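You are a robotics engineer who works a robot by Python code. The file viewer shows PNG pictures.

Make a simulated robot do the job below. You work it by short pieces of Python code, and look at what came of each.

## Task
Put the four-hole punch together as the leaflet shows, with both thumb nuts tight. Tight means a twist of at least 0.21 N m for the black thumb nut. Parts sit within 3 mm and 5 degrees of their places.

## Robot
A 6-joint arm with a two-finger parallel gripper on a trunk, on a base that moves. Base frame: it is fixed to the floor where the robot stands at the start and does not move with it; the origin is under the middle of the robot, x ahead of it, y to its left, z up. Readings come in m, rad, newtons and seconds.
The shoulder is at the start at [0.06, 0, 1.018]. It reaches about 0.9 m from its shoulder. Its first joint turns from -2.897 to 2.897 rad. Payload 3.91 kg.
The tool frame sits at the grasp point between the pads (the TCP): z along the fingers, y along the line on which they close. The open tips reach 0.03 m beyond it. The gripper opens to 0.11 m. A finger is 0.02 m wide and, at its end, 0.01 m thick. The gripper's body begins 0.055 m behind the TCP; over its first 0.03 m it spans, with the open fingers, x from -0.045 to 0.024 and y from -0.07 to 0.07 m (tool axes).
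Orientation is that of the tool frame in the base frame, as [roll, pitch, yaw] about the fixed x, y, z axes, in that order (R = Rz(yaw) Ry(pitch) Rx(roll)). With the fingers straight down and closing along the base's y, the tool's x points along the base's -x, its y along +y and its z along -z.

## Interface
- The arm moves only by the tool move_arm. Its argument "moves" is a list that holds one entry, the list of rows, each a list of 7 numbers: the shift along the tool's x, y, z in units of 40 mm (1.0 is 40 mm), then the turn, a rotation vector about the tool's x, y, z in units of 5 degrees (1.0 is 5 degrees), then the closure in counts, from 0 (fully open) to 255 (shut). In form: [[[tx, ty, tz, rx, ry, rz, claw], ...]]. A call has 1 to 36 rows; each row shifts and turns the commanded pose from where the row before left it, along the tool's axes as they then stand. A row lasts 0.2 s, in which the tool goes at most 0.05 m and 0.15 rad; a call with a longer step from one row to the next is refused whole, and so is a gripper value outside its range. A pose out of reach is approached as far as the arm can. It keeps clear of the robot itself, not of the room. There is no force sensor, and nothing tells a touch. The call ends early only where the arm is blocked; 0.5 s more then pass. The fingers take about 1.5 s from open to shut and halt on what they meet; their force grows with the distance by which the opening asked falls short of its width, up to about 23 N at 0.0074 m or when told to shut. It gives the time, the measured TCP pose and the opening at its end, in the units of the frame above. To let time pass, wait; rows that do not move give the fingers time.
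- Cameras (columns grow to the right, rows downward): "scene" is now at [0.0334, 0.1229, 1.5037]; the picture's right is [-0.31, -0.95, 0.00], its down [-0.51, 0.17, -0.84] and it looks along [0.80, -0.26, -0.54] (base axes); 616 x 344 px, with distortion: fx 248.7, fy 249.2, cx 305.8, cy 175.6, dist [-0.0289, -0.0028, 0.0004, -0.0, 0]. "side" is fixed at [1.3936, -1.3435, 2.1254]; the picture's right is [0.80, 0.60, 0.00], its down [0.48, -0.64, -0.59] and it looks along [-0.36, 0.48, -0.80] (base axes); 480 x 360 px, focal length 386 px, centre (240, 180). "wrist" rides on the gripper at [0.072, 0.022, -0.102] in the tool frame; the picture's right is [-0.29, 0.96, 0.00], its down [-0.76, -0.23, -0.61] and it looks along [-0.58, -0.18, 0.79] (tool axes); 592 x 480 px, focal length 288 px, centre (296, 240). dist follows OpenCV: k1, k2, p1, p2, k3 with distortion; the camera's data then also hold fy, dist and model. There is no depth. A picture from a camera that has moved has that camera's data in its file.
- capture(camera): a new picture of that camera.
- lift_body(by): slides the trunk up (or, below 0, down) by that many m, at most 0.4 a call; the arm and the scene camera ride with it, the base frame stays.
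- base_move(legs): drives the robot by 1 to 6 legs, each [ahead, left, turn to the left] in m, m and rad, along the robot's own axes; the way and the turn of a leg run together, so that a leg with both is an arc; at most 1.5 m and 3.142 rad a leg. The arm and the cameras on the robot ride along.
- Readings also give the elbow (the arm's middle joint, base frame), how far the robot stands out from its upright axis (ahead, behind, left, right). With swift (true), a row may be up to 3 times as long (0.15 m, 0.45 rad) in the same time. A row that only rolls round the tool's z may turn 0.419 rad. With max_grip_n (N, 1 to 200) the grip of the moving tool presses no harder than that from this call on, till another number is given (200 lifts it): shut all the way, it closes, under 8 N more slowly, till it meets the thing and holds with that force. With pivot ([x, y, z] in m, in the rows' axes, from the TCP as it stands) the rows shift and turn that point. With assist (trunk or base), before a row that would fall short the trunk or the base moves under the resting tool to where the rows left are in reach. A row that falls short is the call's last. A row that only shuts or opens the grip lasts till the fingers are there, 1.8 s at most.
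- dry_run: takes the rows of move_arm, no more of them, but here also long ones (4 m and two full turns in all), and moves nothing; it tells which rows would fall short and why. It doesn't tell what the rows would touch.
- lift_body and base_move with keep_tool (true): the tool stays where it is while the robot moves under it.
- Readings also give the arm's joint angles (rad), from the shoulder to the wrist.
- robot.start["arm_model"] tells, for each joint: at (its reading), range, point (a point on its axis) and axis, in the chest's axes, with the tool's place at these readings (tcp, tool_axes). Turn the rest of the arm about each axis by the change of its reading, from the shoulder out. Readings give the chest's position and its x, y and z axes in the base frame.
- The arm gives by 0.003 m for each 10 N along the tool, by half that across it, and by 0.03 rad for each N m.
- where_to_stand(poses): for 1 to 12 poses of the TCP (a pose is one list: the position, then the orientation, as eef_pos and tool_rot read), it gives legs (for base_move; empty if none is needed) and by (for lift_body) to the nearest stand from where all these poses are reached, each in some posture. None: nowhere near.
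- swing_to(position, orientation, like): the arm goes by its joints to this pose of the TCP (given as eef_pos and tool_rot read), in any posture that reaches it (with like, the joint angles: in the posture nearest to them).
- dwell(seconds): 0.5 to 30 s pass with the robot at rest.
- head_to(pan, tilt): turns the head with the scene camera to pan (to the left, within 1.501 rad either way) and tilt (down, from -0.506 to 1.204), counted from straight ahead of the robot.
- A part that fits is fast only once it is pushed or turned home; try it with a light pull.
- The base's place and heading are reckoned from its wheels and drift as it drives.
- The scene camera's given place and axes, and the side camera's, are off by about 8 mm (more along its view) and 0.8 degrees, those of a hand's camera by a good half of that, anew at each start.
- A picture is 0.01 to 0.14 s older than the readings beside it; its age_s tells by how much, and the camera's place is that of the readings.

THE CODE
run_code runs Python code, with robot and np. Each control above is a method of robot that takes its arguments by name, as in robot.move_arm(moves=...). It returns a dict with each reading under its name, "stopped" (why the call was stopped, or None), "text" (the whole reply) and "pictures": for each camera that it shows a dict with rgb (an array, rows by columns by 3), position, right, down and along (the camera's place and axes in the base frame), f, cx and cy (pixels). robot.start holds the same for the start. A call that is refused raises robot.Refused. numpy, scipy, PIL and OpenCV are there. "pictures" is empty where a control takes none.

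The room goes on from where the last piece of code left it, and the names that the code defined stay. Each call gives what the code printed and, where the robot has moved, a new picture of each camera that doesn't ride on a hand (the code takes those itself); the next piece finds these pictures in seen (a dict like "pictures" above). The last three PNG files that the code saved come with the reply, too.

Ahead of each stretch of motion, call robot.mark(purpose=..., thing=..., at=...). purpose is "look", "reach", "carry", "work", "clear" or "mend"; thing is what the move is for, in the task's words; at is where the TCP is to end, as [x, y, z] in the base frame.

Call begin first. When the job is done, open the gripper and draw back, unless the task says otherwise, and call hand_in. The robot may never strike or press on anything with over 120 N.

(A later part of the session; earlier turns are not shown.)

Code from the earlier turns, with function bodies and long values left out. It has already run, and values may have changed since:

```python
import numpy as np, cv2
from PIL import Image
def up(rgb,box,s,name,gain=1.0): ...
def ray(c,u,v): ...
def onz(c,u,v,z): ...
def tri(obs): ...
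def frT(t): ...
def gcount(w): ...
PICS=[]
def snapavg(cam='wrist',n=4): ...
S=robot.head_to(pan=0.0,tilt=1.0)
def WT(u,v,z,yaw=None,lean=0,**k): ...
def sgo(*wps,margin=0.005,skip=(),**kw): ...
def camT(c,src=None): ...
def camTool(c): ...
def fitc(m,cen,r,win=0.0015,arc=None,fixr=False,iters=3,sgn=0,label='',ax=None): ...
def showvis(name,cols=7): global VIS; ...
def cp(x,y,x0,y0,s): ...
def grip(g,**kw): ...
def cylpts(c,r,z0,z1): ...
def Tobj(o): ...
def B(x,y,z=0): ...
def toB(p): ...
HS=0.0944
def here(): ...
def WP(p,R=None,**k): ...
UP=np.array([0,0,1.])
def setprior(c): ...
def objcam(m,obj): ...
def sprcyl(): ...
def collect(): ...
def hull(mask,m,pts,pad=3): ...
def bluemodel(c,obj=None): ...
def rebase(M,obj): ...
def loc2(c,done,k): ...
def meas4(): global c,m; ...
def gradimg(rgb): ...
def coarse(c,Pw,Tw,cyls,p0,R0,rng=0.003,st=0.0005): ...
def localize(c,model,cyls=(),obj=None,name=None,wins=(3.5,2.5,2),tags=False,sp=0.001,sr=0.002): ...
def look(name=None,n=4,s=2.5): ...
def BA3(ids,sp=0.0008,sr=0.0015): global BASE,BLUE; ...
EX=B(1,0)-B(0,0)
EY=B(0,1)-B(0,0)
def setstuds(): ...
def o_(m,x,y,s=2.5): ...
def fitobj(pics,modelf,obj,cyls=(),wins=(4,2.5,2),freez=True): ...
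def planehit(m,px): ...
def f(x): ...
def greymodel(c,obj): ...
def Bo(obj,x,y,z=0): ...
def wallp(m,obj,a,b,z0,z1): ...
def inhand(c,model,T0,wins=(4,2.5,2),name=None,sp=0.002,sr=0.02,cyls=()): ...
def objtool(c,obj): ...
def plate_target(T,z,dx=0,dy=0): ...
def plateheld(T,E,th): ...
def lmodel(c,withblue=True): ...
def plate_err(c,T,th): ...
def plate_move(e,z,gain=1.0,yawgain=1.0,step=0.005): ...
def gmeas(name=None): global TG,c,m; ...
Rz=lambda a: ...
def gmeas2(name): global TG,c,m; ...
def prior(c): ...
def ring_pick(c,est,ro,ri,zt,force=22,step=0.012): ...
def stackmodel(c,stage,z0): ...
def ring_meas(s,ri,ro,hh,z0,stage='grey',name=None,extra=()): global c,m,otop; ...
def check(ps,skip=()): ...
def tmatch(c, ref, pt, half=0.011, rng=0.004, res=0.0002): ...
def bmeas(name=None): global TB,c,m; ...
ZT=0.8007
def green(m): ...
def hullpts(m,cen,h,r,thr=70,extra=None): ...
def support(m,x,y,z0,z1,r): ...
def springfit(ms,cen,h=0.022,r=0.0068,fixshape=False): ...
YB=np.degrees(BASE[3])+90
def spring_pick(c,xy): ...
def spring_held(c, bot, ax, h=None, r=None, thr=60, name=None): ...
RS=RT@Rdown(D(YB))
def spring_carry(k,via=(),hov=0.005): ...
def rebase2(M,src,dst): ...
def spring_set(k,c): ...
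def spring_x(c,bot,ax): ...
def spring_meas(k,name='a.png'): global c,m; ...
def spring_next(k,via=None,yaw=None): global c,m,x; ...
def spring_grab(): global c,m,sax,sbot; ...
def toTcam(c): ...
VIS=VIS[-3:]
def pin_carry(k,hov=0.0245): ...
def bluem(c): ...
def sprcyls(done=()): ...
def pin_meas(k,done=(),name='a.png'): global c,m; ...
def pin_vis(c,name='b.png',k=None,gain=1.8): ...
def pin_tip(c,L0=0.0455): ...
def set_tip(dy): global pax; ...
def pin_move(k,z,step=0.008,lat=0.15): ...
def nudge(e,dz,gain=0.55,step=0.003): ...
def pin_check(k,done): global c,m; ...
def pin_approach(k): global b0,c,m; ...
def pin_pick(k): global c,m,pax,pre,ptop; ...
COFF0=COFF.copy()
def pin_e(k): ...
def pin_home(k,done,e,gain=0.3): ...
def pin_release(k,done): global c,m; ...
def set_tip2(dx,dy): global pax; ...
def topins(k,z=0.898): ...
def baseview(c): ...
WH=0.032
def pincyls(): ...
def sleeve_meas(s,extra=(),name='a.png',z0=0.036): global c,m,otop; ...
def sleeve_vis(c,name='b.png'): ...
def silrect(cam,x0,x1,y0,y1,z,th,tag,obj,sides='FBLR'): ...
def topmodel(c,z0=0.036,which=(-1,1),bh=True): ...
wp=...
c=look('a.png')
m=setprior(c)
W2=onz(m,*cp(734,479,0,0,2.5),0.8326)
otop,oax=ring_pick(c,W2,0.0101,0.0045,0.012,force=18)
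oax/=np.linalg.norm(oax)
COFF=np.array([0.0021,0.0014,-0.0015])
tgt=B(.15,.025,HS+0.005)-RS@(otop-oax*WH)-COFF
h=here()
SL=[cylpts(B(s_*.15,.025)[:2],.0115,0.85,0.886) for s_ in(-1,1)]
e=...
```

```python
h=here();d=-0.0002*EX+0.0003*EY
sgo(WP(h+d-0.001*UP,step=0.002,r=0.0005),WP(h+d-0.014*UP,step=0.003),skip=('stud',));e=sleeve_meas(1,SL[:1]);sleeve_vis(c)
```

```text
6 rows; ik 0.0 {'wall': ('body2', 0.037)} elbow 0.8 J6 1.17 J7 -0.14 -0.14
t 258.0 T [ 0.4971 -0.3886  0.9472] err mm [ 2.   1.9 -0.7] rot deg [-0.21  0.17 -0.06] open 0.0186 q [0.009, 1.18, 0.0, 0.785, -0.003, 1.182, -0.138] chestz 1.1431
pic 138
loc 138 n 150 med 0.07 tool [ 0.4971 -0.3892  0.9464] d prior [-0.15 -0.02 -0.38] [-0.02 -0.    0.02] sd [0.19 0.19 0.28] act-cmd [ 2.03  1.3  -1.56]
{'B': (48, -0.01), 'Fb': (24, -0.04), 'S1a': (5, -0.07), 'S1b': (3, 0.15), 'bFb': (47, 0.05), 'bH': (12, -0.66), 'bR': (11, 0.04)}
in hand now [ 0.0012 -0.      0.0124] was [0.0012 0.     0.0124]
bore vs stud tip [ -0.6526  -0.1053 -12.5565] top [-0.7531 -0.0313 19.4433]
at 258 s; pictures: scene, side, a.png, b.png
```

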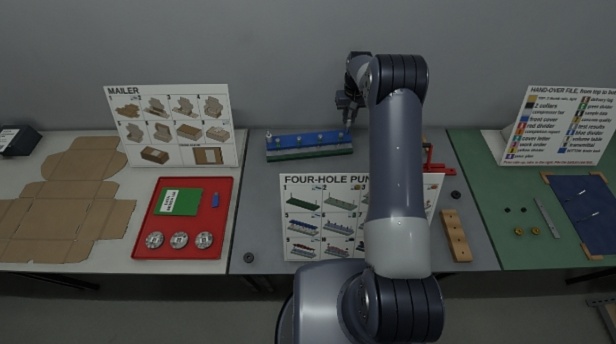

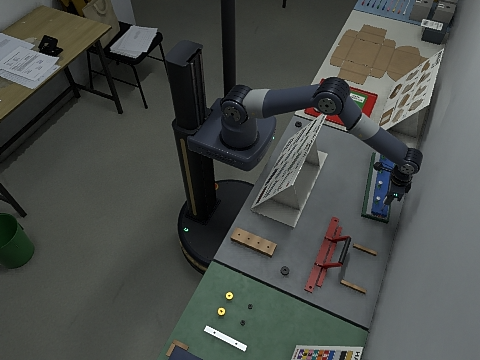

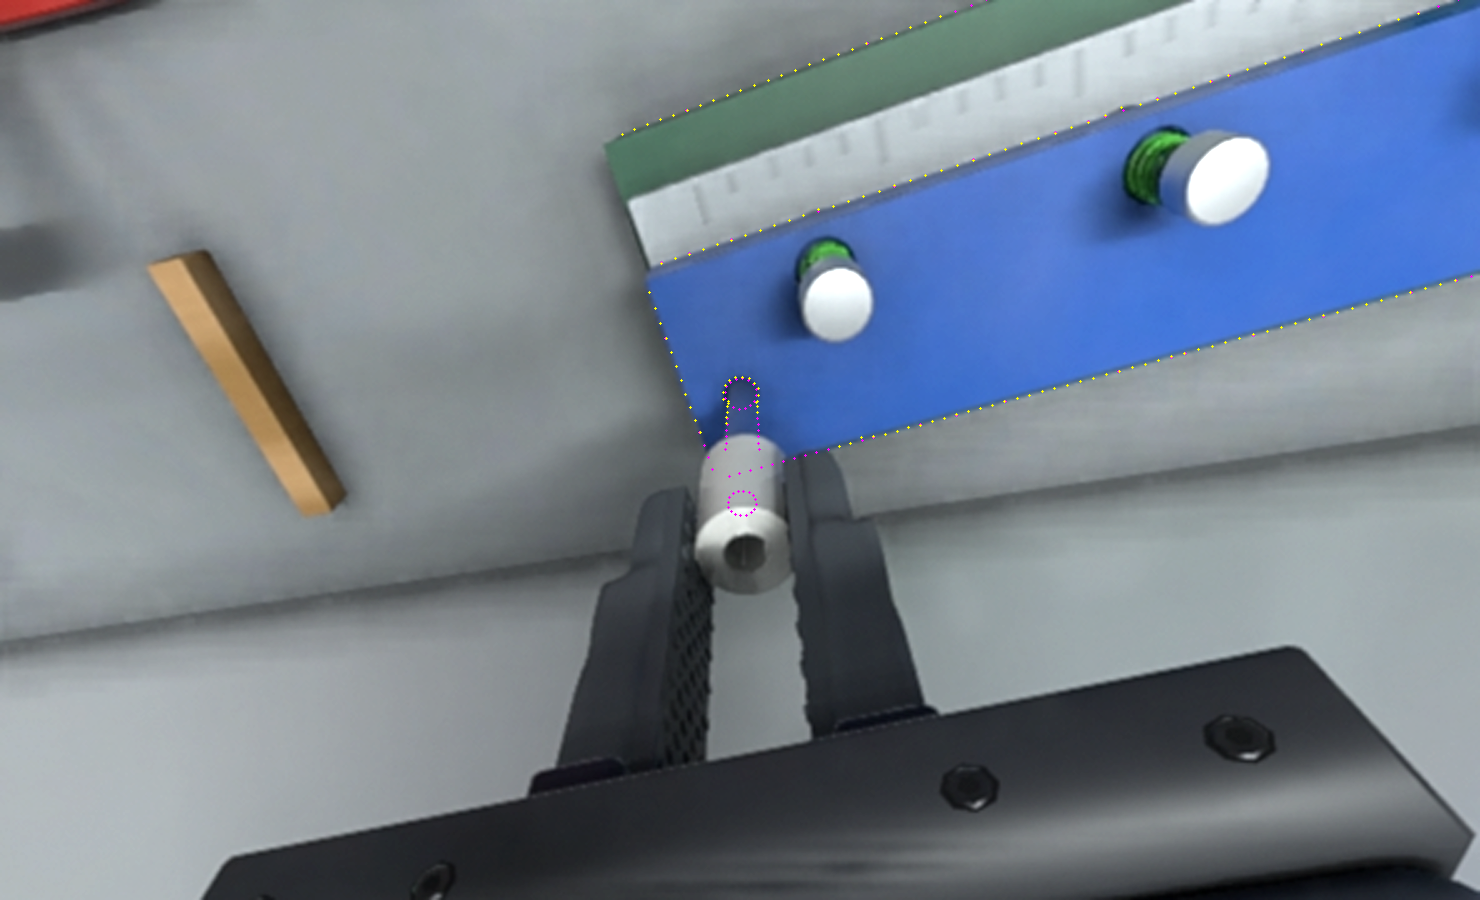

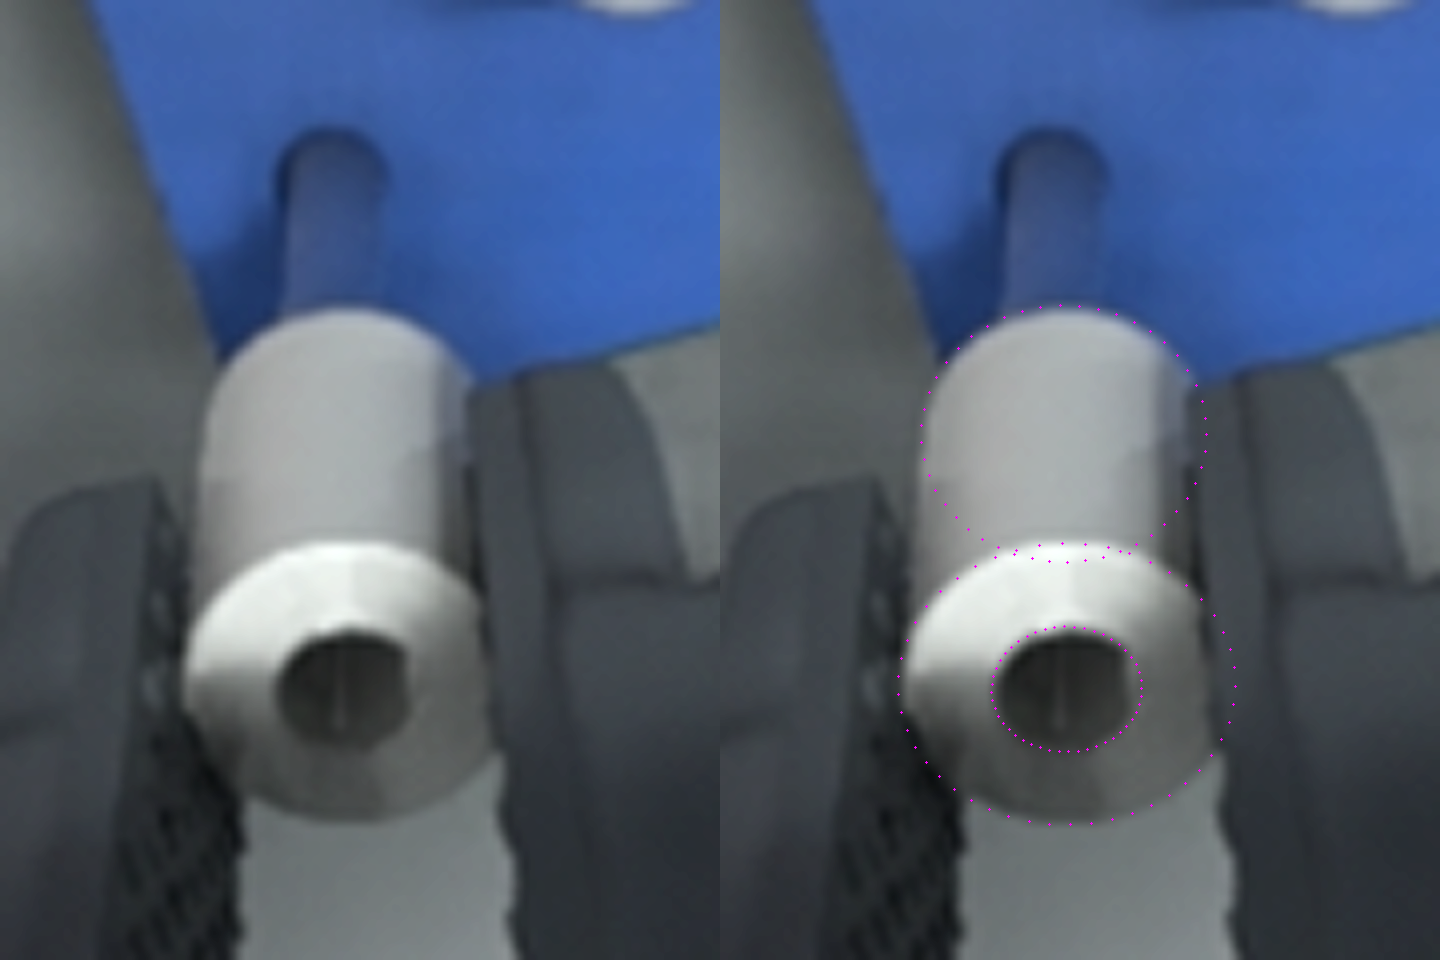

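```python
h=here();d=0.0003*EX
sgo(WP(h+d-0.004*UP,step=0.004,r=0.001),WP(h+d-(e[2]+HS-0.0317)*UP,step=0.007),skip=('stud',));e=sleeve_meas(1,SL[:1],z0=0.066)
for i in (41,62,63,64):up(PICS[i]['rgb'],(0,0,592,400),1.3,'t%d.png'%i,1.4)
ims=[np.array(Image.open('t%d.png'%i)) for i in (41,62,63,64)];Image.fromarray(np.vstack([np.hstack(ims[:2]),np.hstack(ims[2:])])).save('b.png')
up(c['rgb'],(0,0,592,360),2,'a.png',1.4)
```

```text
9 rows; ik 0.0 {'wall': ('body2', 0.037)} elbow 0.79 J6 1.09 J7 -0.14 -0.14
t 260.2 T [ 0.4961 -0.3898  0.8964] err mm [ 0.9  1.  -1.4] rot deg [-0.16 -0.17 -0.11] open 0.0186 q [0.012, 1.262, 0.0, 0.782, -0.003, 1.096, -0.14] chestz 1.1431
pic 139
loc 139 n 150 med 0.05 tool [ 0.4975 -0.3901  0.8969] d prior [ 0.46 -0.43  0.35] [ 0.01 -0.09  0.03] sd [0.11 0.1  0.17] act-cmd [ 2.39  0.74 -0.9 ]
{'Fb': (22, -0.03), 'St1': (16, 0.06), 'bB': (30, 0.03), 'bF': (34, 0.11), 'bFb': (40, -0.01), 'bR': (8, -0.0)}
in hand now [0.0008 0.     0.0124] was [0.0012 0.     0.0124]
bore vs stud tip [  0.2432   0.5306 -62.0442] top [  0.1451   0.3475 -30.0449]
at 260 s; pictures: scene, side, t64.png, b.png, a.png
```

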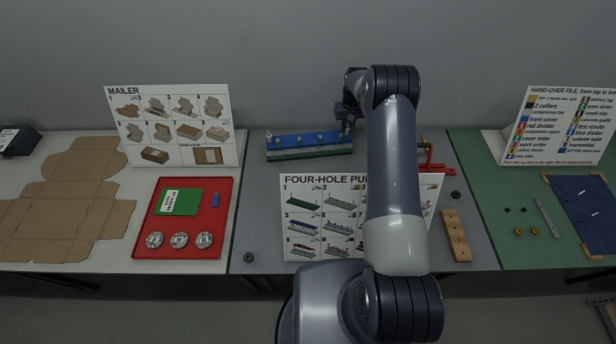

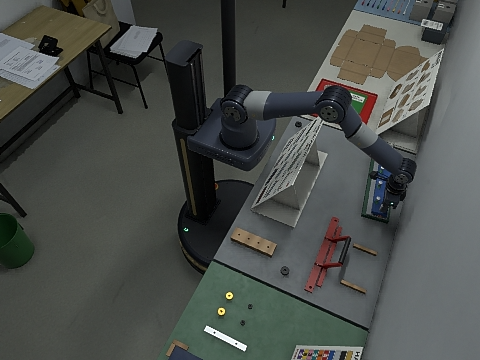

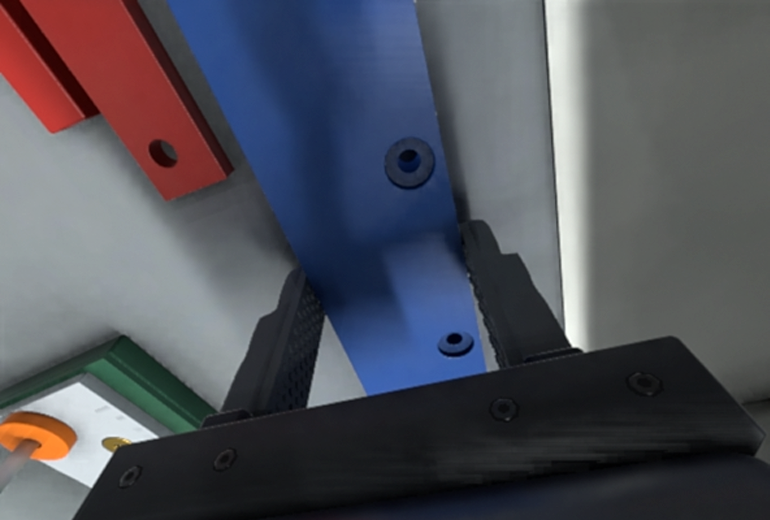

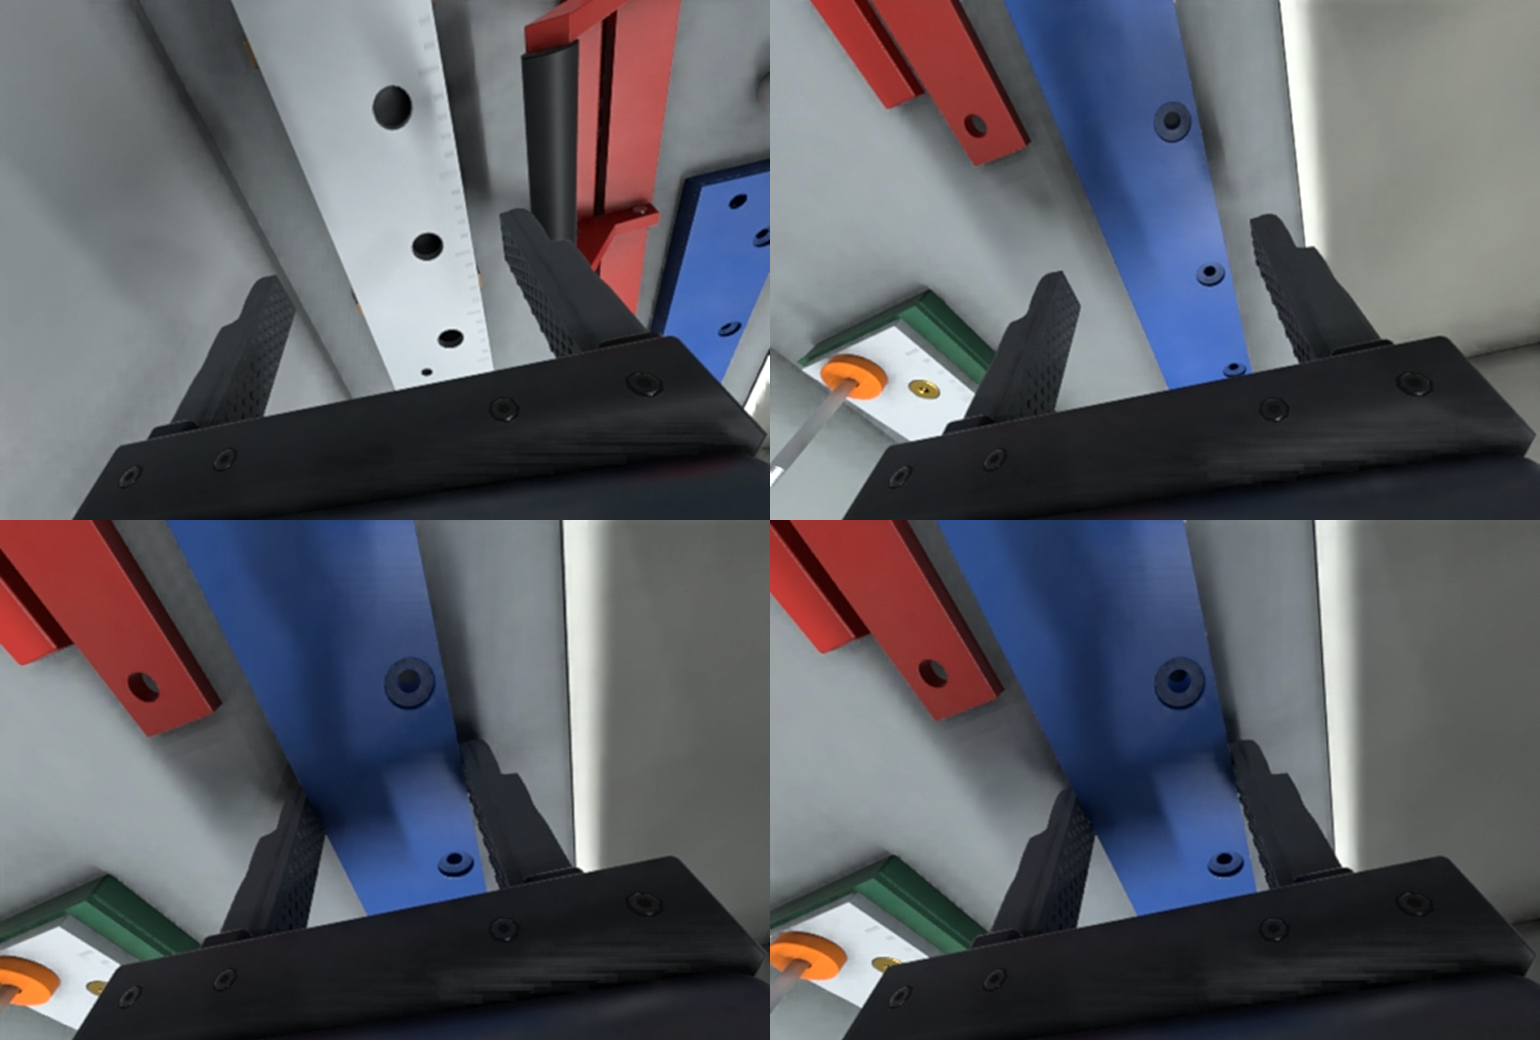

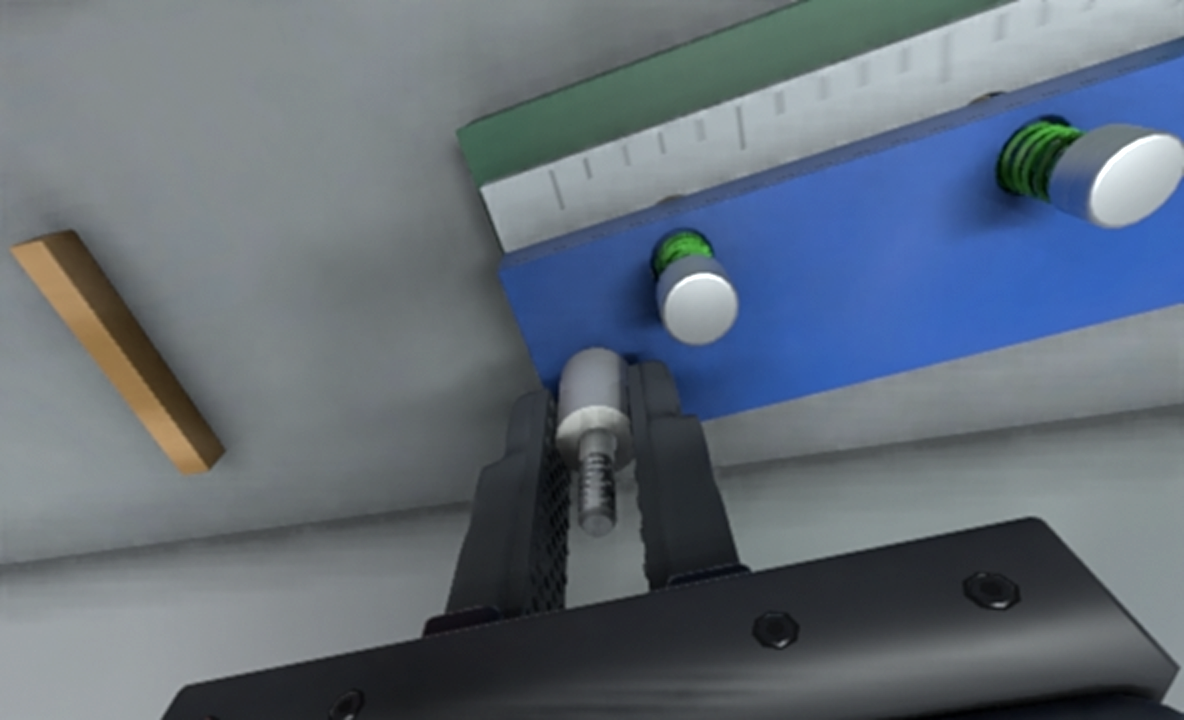

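```python
up(PICS[41]['rgb'],(385,0,592,290),5,'a.png',1.7)
up(PICS[44]['rgb'],(385,0,592,290),5,'b.png',1.7)
sd=snapavg('side',8);up(sd['rgb'],(295,205,385,300),12,'c.png',1.4)
```

```text
pic 140
at 260 s; pictures: a.png, b.png, c.png
```

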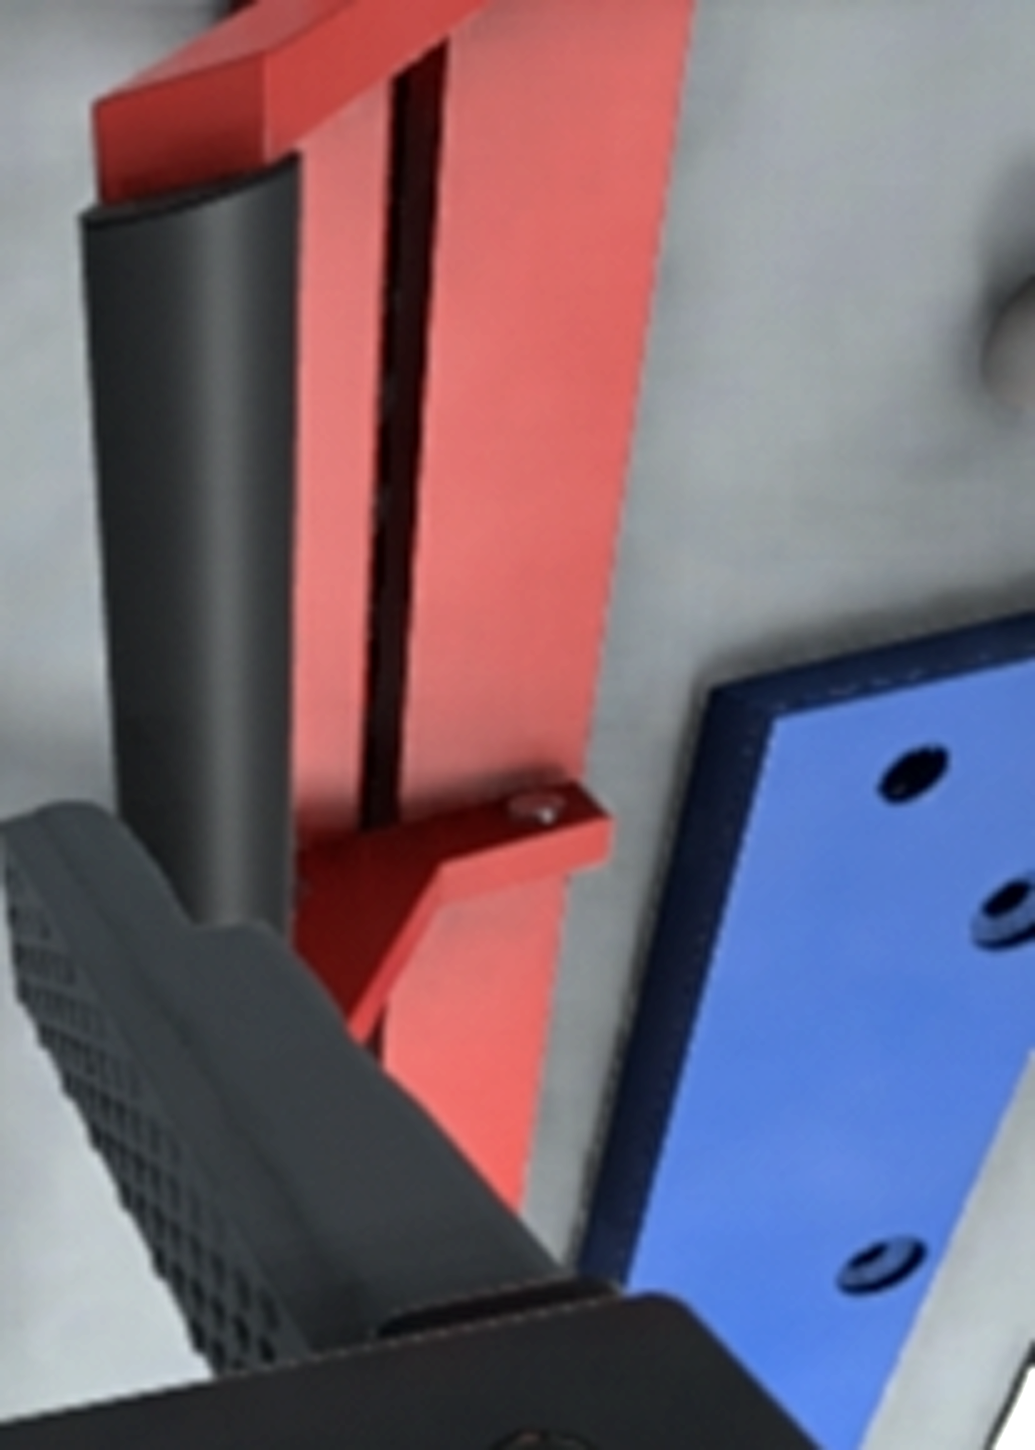

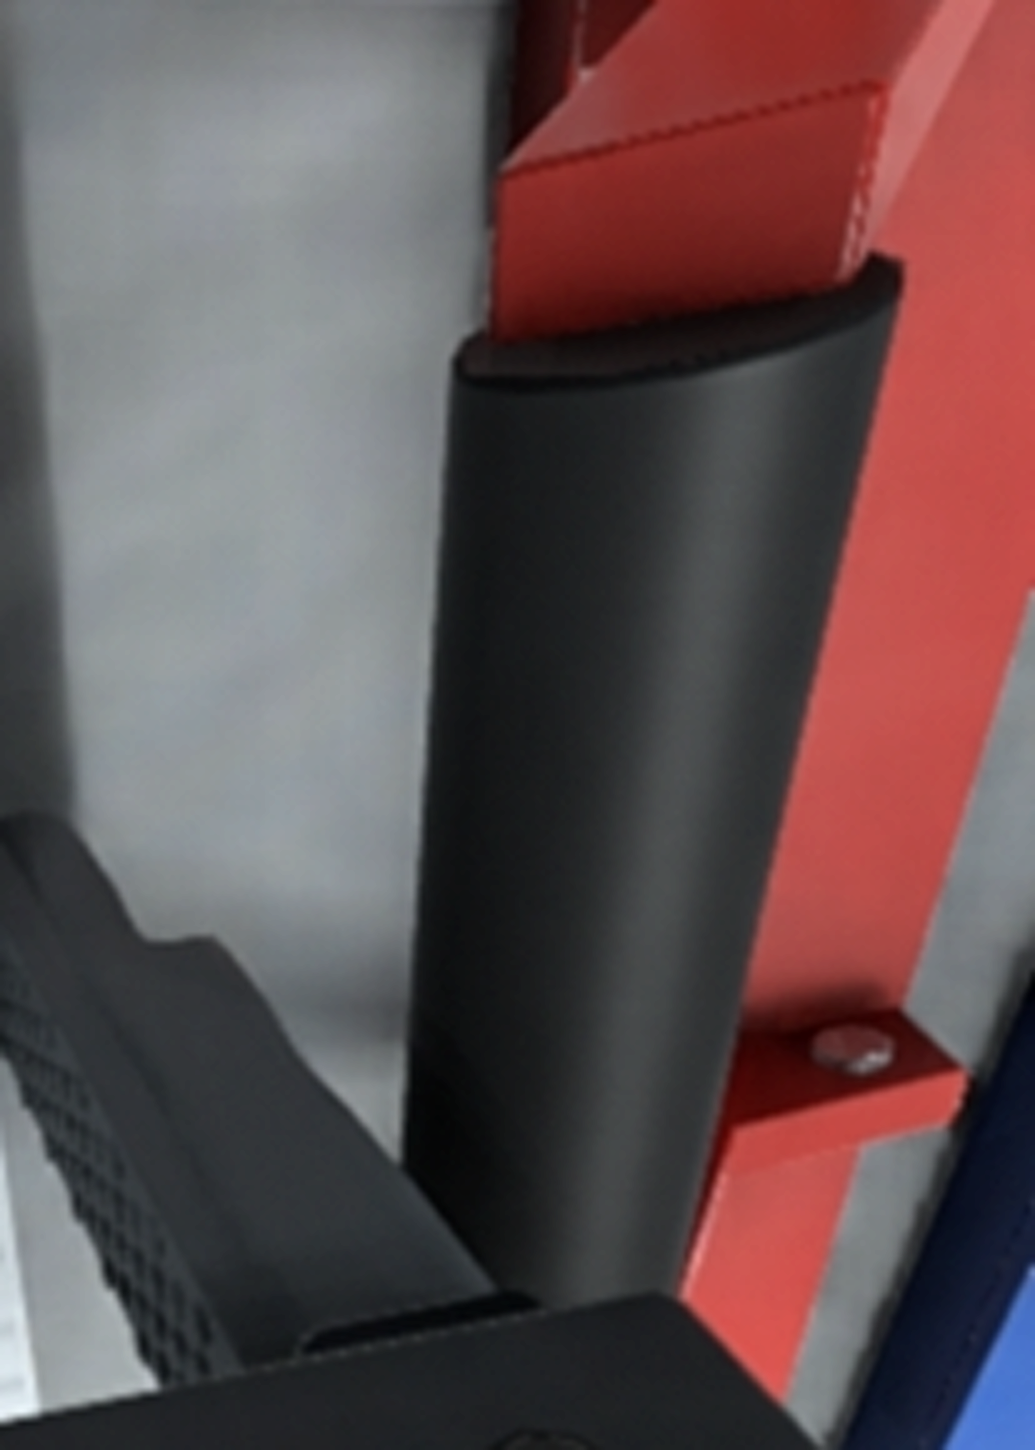

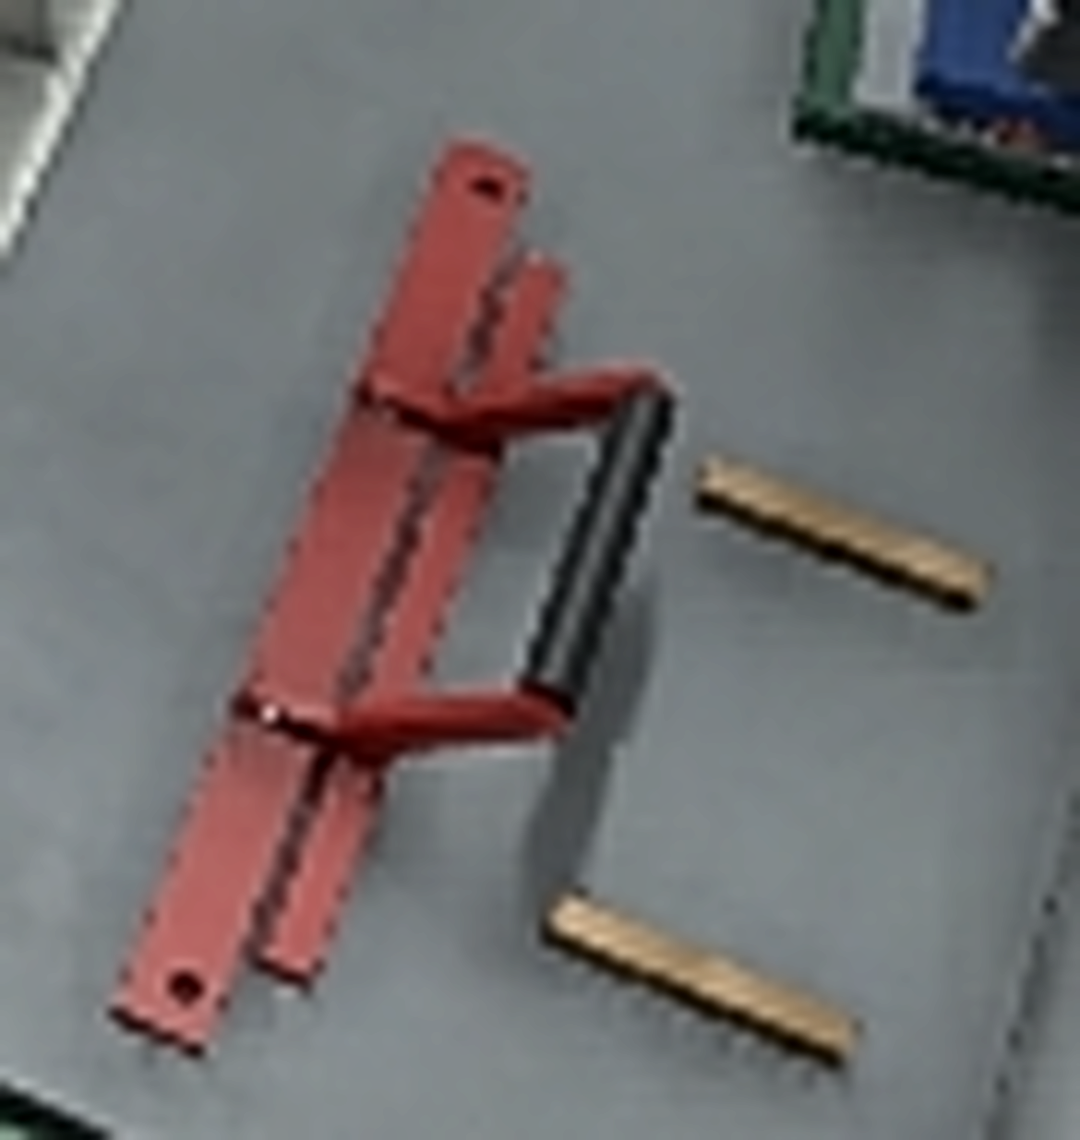

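```python
for i in (41,44,62,63,134,135):
    if 'ref' not in PICS[i]:setprior(PICS[i])
m134=camT(PICS[134]);m41=camT(PICS[41]);m44=camT(PICS[44]);m62=camT(PICS[62]);m63=camT(PICS[63]);m135=camT(PICS[135])
for z in (0.809,0.810,0.811):
    a=fitc(m134,onz(m134,*cp(1240,600,0,0,2.5),z),0.0045,label='a');b=fitc(m134,onz(m134,*cp(322,718,0,0,2.5),z),0.0045,label='b')
    a2=fitc(m63,a[0],0.0045,win=.003,label='a63');a3=fitc(m62,a[0],0.0045,win=.003,label='a62')
    print(z,a[:2],b[:2],np.linalg.norm(a[0]-b[0]),a2[:2],a3[:2])
VIS=VIS[-4:];showvis('c.png')
up(PICS[134]['rgb'],(90,200,320,320),7,'a.png',1.5);up(PICS[134]['rgb'],(330,195,560,315),7,'b.png',1.5)
```

```text
0.809 (array([ 0.3513, -0.4872,  0.809 ]), np.float64(0.004538064164190113)) (array([ 0.3561, -0.7906,  0.809 ]), np.float64(0.004527171290635728)) 0.3034606727989152 (array([ 0.3509, -0.4883,  0.809 ]), np.float64(0.0048506473901601425)) (array([ 0.3508, -0.4886,  0.809 ]), np.float64(0.004830338349410411))
0.81 (array([ 0.3504, -0.488 ,  0.81  ]), np.float64(0.004511778961612878)) (array([ 0.3551, -0.7896,  0.81  ]), np.float64(0.004500941796937918)) 0.30171900377599215 (array([ 0.3502, -0.4884,  0.81  ]), np.float64(0.004812906553774955)) (array([ 0.3503, -0.4887,  0.81  ]), np.float64(0.004804046788196462))
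0.811 (array([ 0.3495, -0.4887,  0.811 ]), np.float64(0.0044854940600332766)) (array([ 0.3542, -0.7886,  0.811 ]), np.float64(0.004474710061302636)) 0.2999773301810292 (array([ 0.3496, -0.4885,  0.811 ]), np.float64(0.004775166167971701)) (array([ 0.3499, -0.4888,  0.811 ]), np.float64(0.004777754932034496))
at 260 s; pictures: c.png, a.png, b.png
```

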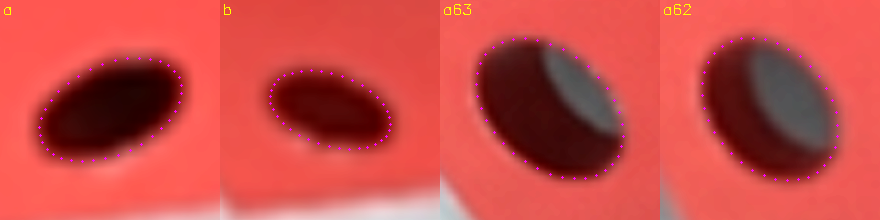

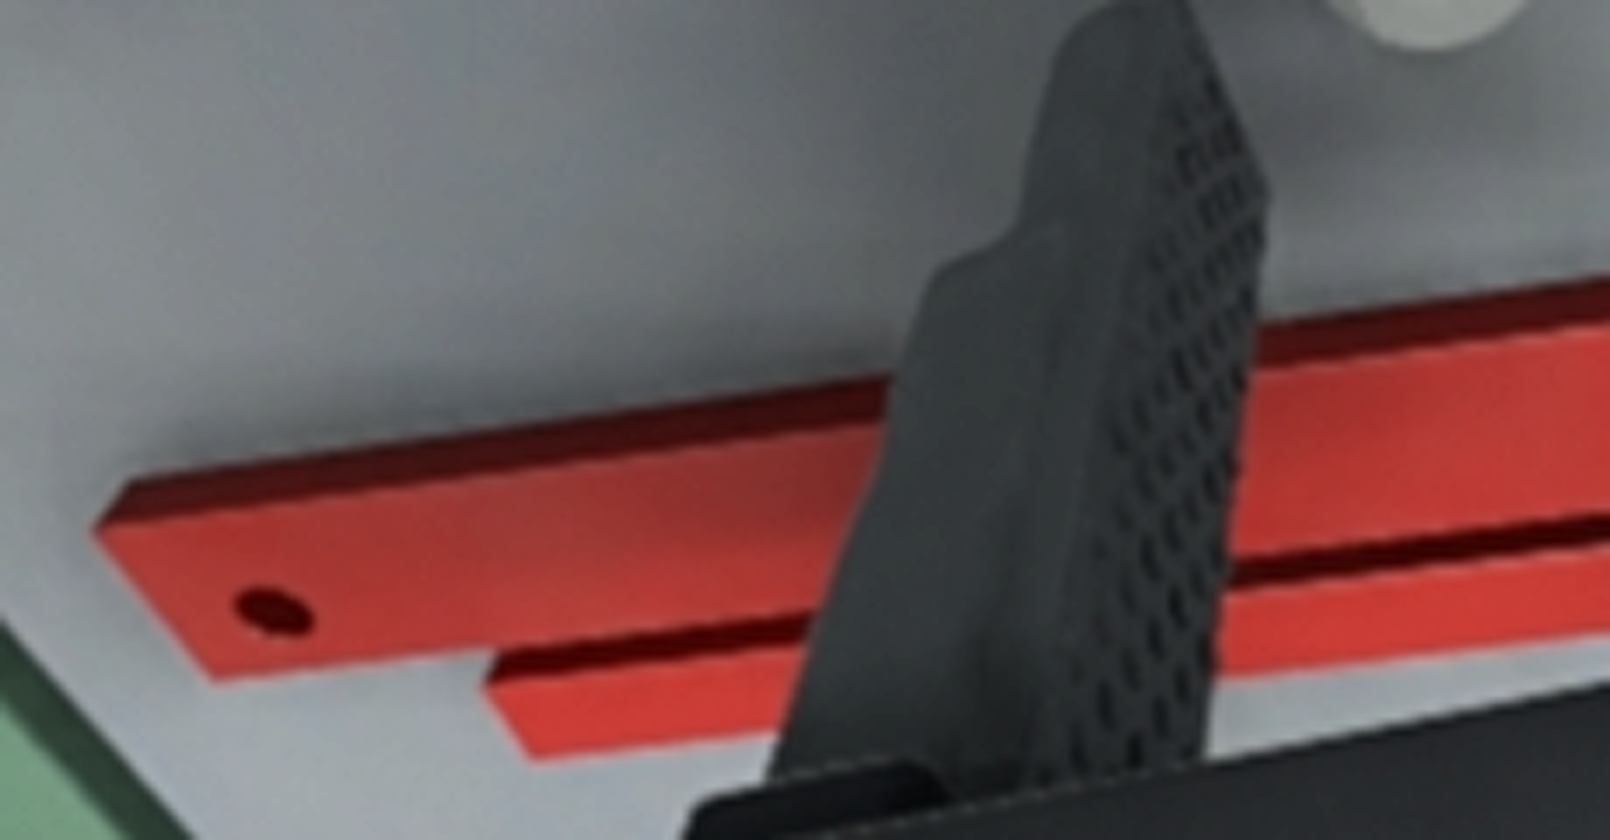

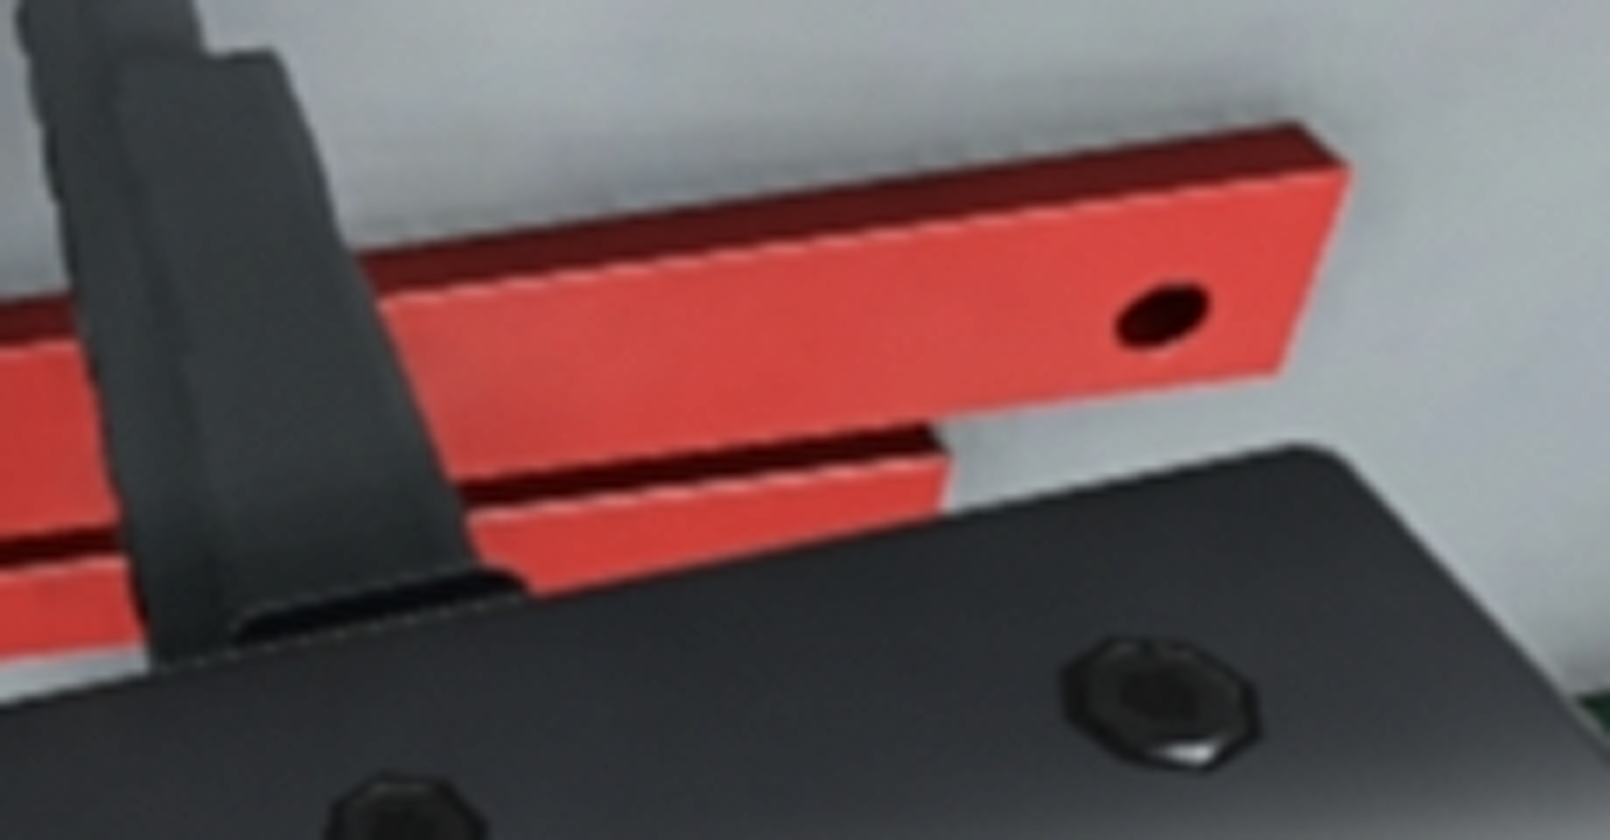

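```python
LEV=np.array([0.3519,-0.6386,0.811,np.arctan2(0.2999,-0.0046)]);RL,tL=Tobj(LEV)
def toL(p):R_,t_=Tobj(LEV);return R_.T@(np.array(p)-t_)
for nm,px,o in(('frame',(95,530),(90,200)),('frame',(215,686),(90,200)),('press',(485,688),(90,200)),('press',(533,762),(90,200)),('frame',(1352,167),(330,195)),('frame',(1280,374),(330,195)),('press',(950,455),(330,195))):
    print(nm,[(toL(onz(m134,*cp(*px,*o,7),z))*1e3).round(1) for z in(0.811,0.813)])
print('bottom',toL(onz(m134,*cp(1298,122,330,195,7),ZT))*1e3)
# arm points seen in 41 and 44
for nm,a,b in(('arm back top corner (inner)',(612,818),(965,1075)),('arm back bottom',(578,782),(905,1012)),('pivot',(537,806),(850,1048)),('arm back top outer',(606,860),(957,1118)),('arm tip A',(95,103),(500,172)),('arm tip B',(265,55),(882,85))):
    p,r=tri([(m41,*cp(*a,385,0,5)),(m44,*cp(*b,385,0,5))]);print(nm,(toL(p)*1e3).round(1),np.round(r,4))
up(PICS[63]['rgb'],(0,0,200,190),5,'a.png',1.6);up(PICS[123]['rgb'],(0,0,120,90),8,'b.png',1.5)
# handle silhouettes
def planeL(m,px,x):
    o,d=ray(m,*px);o=toL(o);d=RL.T@d;t=(x-o[0])/d[0];return o,d
for m_,pts in((m41,[(82,220),(118,810),(300,160),(293,930)]),(m44,[(453,370),(403,1160),(900,280),(680,1290)])):
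    for p in pts:
        o,d=ray(m_,*cp(*p,385,0,5));o=toL(o);d=RL.T@d;n=np.array([-d[2],d[1]]);n/=np.linalg.norm(n);print('handle line n',n.round(4),'c',(n@o[1:]*1e3).round(2))
```

```text
frame [array([-163.7,   16.9,    0. ]), array([-161.5,   18.5,    2. ])]
frame [array([-164.6,  -11.3,    0. ]), array([-162.4,   -9.3,    2. ])]
press [array([-130.7,  -17.6,    0. ]), array([-128.9,  -15.6,    2. ])]
press [array([-131.2,  -32.4,    0. ]), array([-129.4,  -30.2,    2. ])]
frame [array([164.3,  17.2,   0. ]), array([162.7,  18.8,   2. ])]
frame [array([164.6, -10.6,   0. ]), array([163. ,  -8.6,   2. ])]
press [array([131.1, -16.8,   0. ]), array([129.8, -14.8,   2. ])]
bottom [165.2585  15.8813 -10.3   ]
arm back top corner (inner) [56.1 14.3 11. ] [0.0002 0.0002]
arm back bottom [55.7 16.2 -1.6] [0.0001 0.0001]
pivot [56.1  8.1  2. ] [0.0003 0.0003]
arm back top outer [63.1 14.9 10.8] [0.0002 0.0002]
arm tip A [-60.9 -69.8  59.4] [0.0001 0.0001]
arm tip B [-61.3 -59.4  70.5] [0.0003 0.0003]
handle line n [0.9635 0.2676] c -53.06
handle line n [0.9635 0.2677] c -53.04
handle line n [0.9292 0.3696] c -26.58
handle line n [0.928  0.3727] c -25.75
handle line n [0.8999 0.4361] c -38.38
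handle line n [0.8992 0.4375] c -38.08
handle line n [0.8064 0.5913] c -4.03
handle line n [0.8038 0.5949] c -3.19
at 260 s; pictures: a.png, b.png
```

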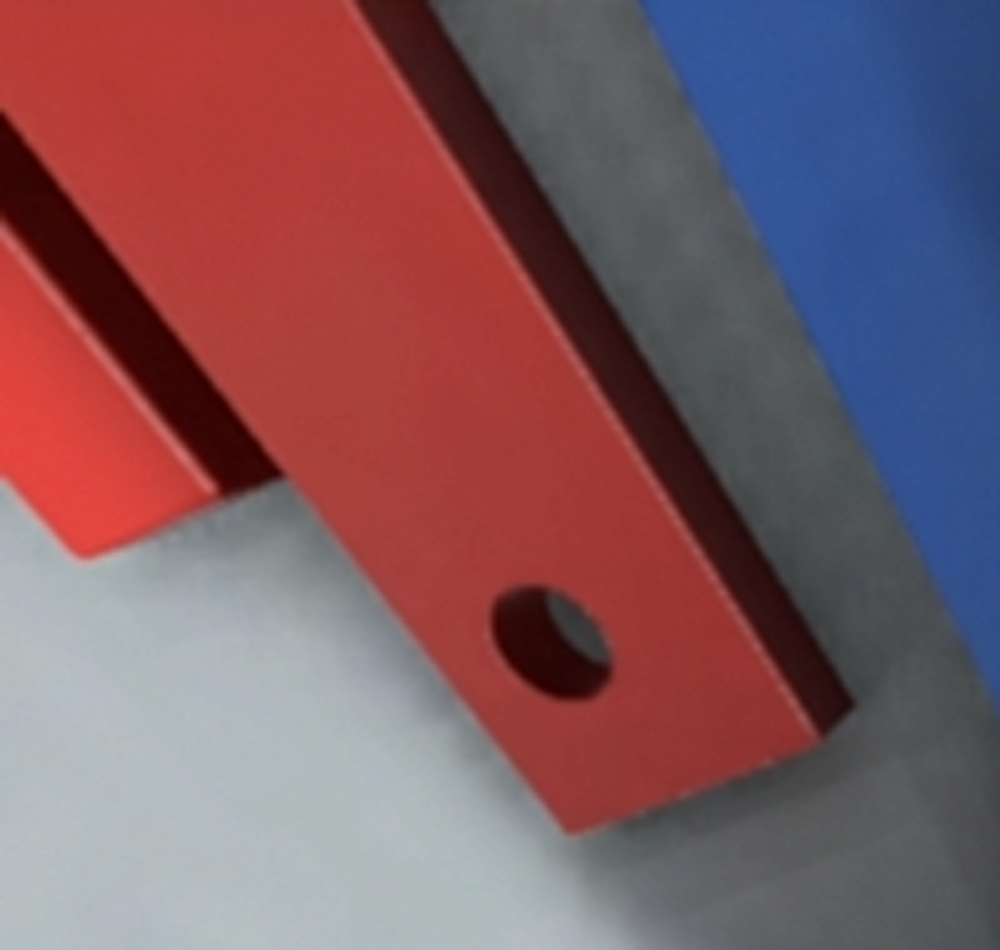

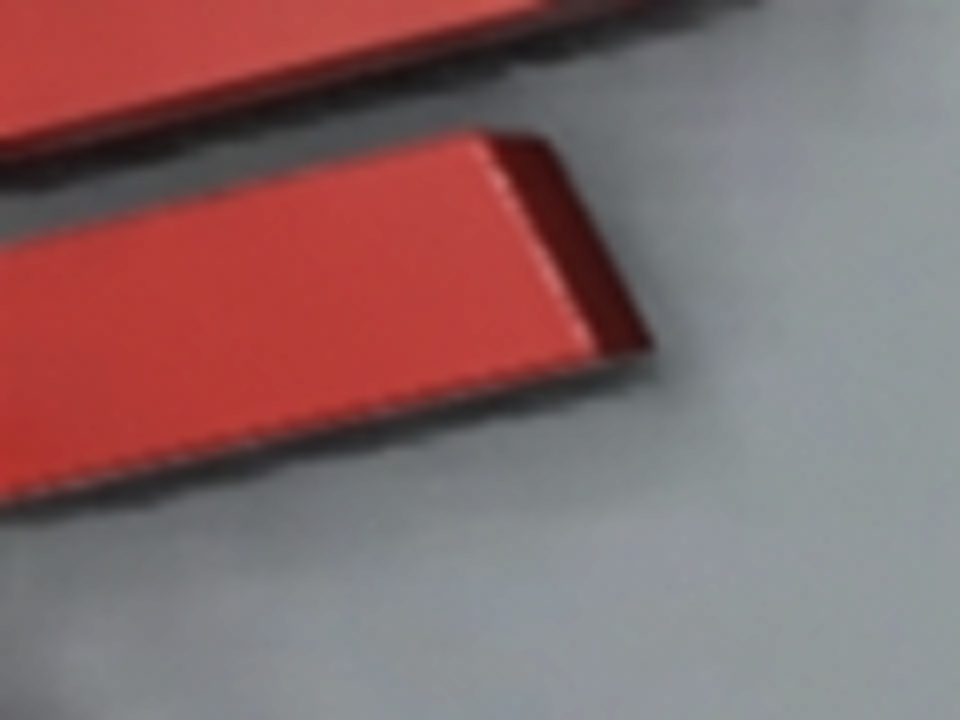

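```python
A=[];bb=[]
for n_,c_,s_ in(((0.9635,0.2676),-53.05,1),((0.9286,0.3711),-26.17,-1),((0.8995,0.4368),-38.23,1),((0.8051,0.5931),-3.6,-1)):
    A.append([n_[0],n_[1],-s_]);bb.append(c_)
print('handle y,z,r',np.linalg.lstsq(np.array(A),np.array(bb),rcond=None)[:2])
m123=camT(PICS[123])
for nm,o in(('press inner top corner',[(m134,*cp(950,455,330,195,7)),(m63,*cp(218,495,0,0,5)),(m123,*cp(478,130,0,0,8))]),('press outer top corner',[(m63,*cp(82,560,0,0,5)),(m123,*cp(598,358,0,0,8))])):
    p,r=tri(o);print(nm,(toL(p)*1e3).round(1),np.round(r,4))
for px in((548,135),(655,350)):print('press bottom at table',toL(onz(m123,*cp(*px,0,0,8),ZT))*1e3)
for px in((478,130),(598,358)):print('press top',toL(onz(m123,*cp(*px,0,0,8),0.811))*1e3)
print(robot.start['arm_model'])
# gripper body outline as the wrist camera sees it
mt=camTool(PICS[134])
for px in((230,857),(1295,647),(1470,835),(205,900)):
    o,d=ray(mt,*cp(*px,0,0,2.5));t=(-0.055-o[2])/d[2];t2=(0.024-o[0])/d[0];print(px,'on z=-55',((o+t*d)*1e3).round(1),'on x=24',((o+t2*d)*1e3).round(1))
up(PICS[134]['rgb'],(0,200,592,480),2.6,'a.png',2.5)
```

```text
handle y,z,r (array([-63.8922,  65.1726,   9.0792]), array([0.0662]))
press inner top corner [132.  -17.5  -0.9] [0.0004 0.0004 0.0008]
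press outer top corner [132.1 -32.8  -1.2] [0.0002 0.0002]
press bottom at table [132.3883 -17.2331 -10.3   ]
press bottom at table [131.9644 -32.6041 -10.3   ]
press top [133.2544 -17.0908   0.    ]
press top [133.1032 -32.7781   0.    ]
{'at': [0.79988, 0.0651, 0.0, 1.86227, 0.0, 1.21423, -0.79988], 'range': [[-2.86234, 2.86234], [-1.46608, 2.05949], [0.0, 0.0], [0.03491, 2.6529], [-2.86234, 2.86234], [-2.00713, 2.00713], [-3.00197, 3.00197]], 'point': [[0.06, -0.0001, -0.1655], [0.06, -0.0001, 0.0002], [0.0649, -0.0052, 0.1091], [0.0556, 0.0043, 0.3653], [0.1185, -0.0604, 0.2997], [0.2677, -0.214, 0.2199], [0.2677, -0.214, 0.1499]], 'axis': [[0.0, 0.0001, -1.0], [0.7173, 0.6967, 0.0001], [0.0, 0.0, 0.0], [0.7173, 0.6967, 0.0001], [0.6529, -0.6722, -0.3491], [0.7173, 0.6968, 0.0], [0.0, 0.0001, -1.0]], 'slides': [False, False, False, False, False, False, False], 'tcp': [0.2677, -0.214, 0.0149], 'tool_axes': [[-1.0, 0.0, 0.0], [0.0, 1.0, 0.0001], [0.0, 0.0001, -1.0]]}
(230, 857) on z=-55 [ 21.7 -56.2 -55. ] on x=24 [ 24.  -52.9 -57. ]
(1295, 647) on z=-55 [ 21.5  55.8 -55. ] on x=24 [ 24.   54.2 -57.2]
(1470, 835) on z=-55 [-14.7  79.  -55. ] on x=24 [ 24.   54.3 -75.3]
(205, 900) on z=-55 [ 14.9 -65.5 -55. ] on x=24 [ 24.  -52.6 -62.1]
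at 260 s; pictures: a.png
```

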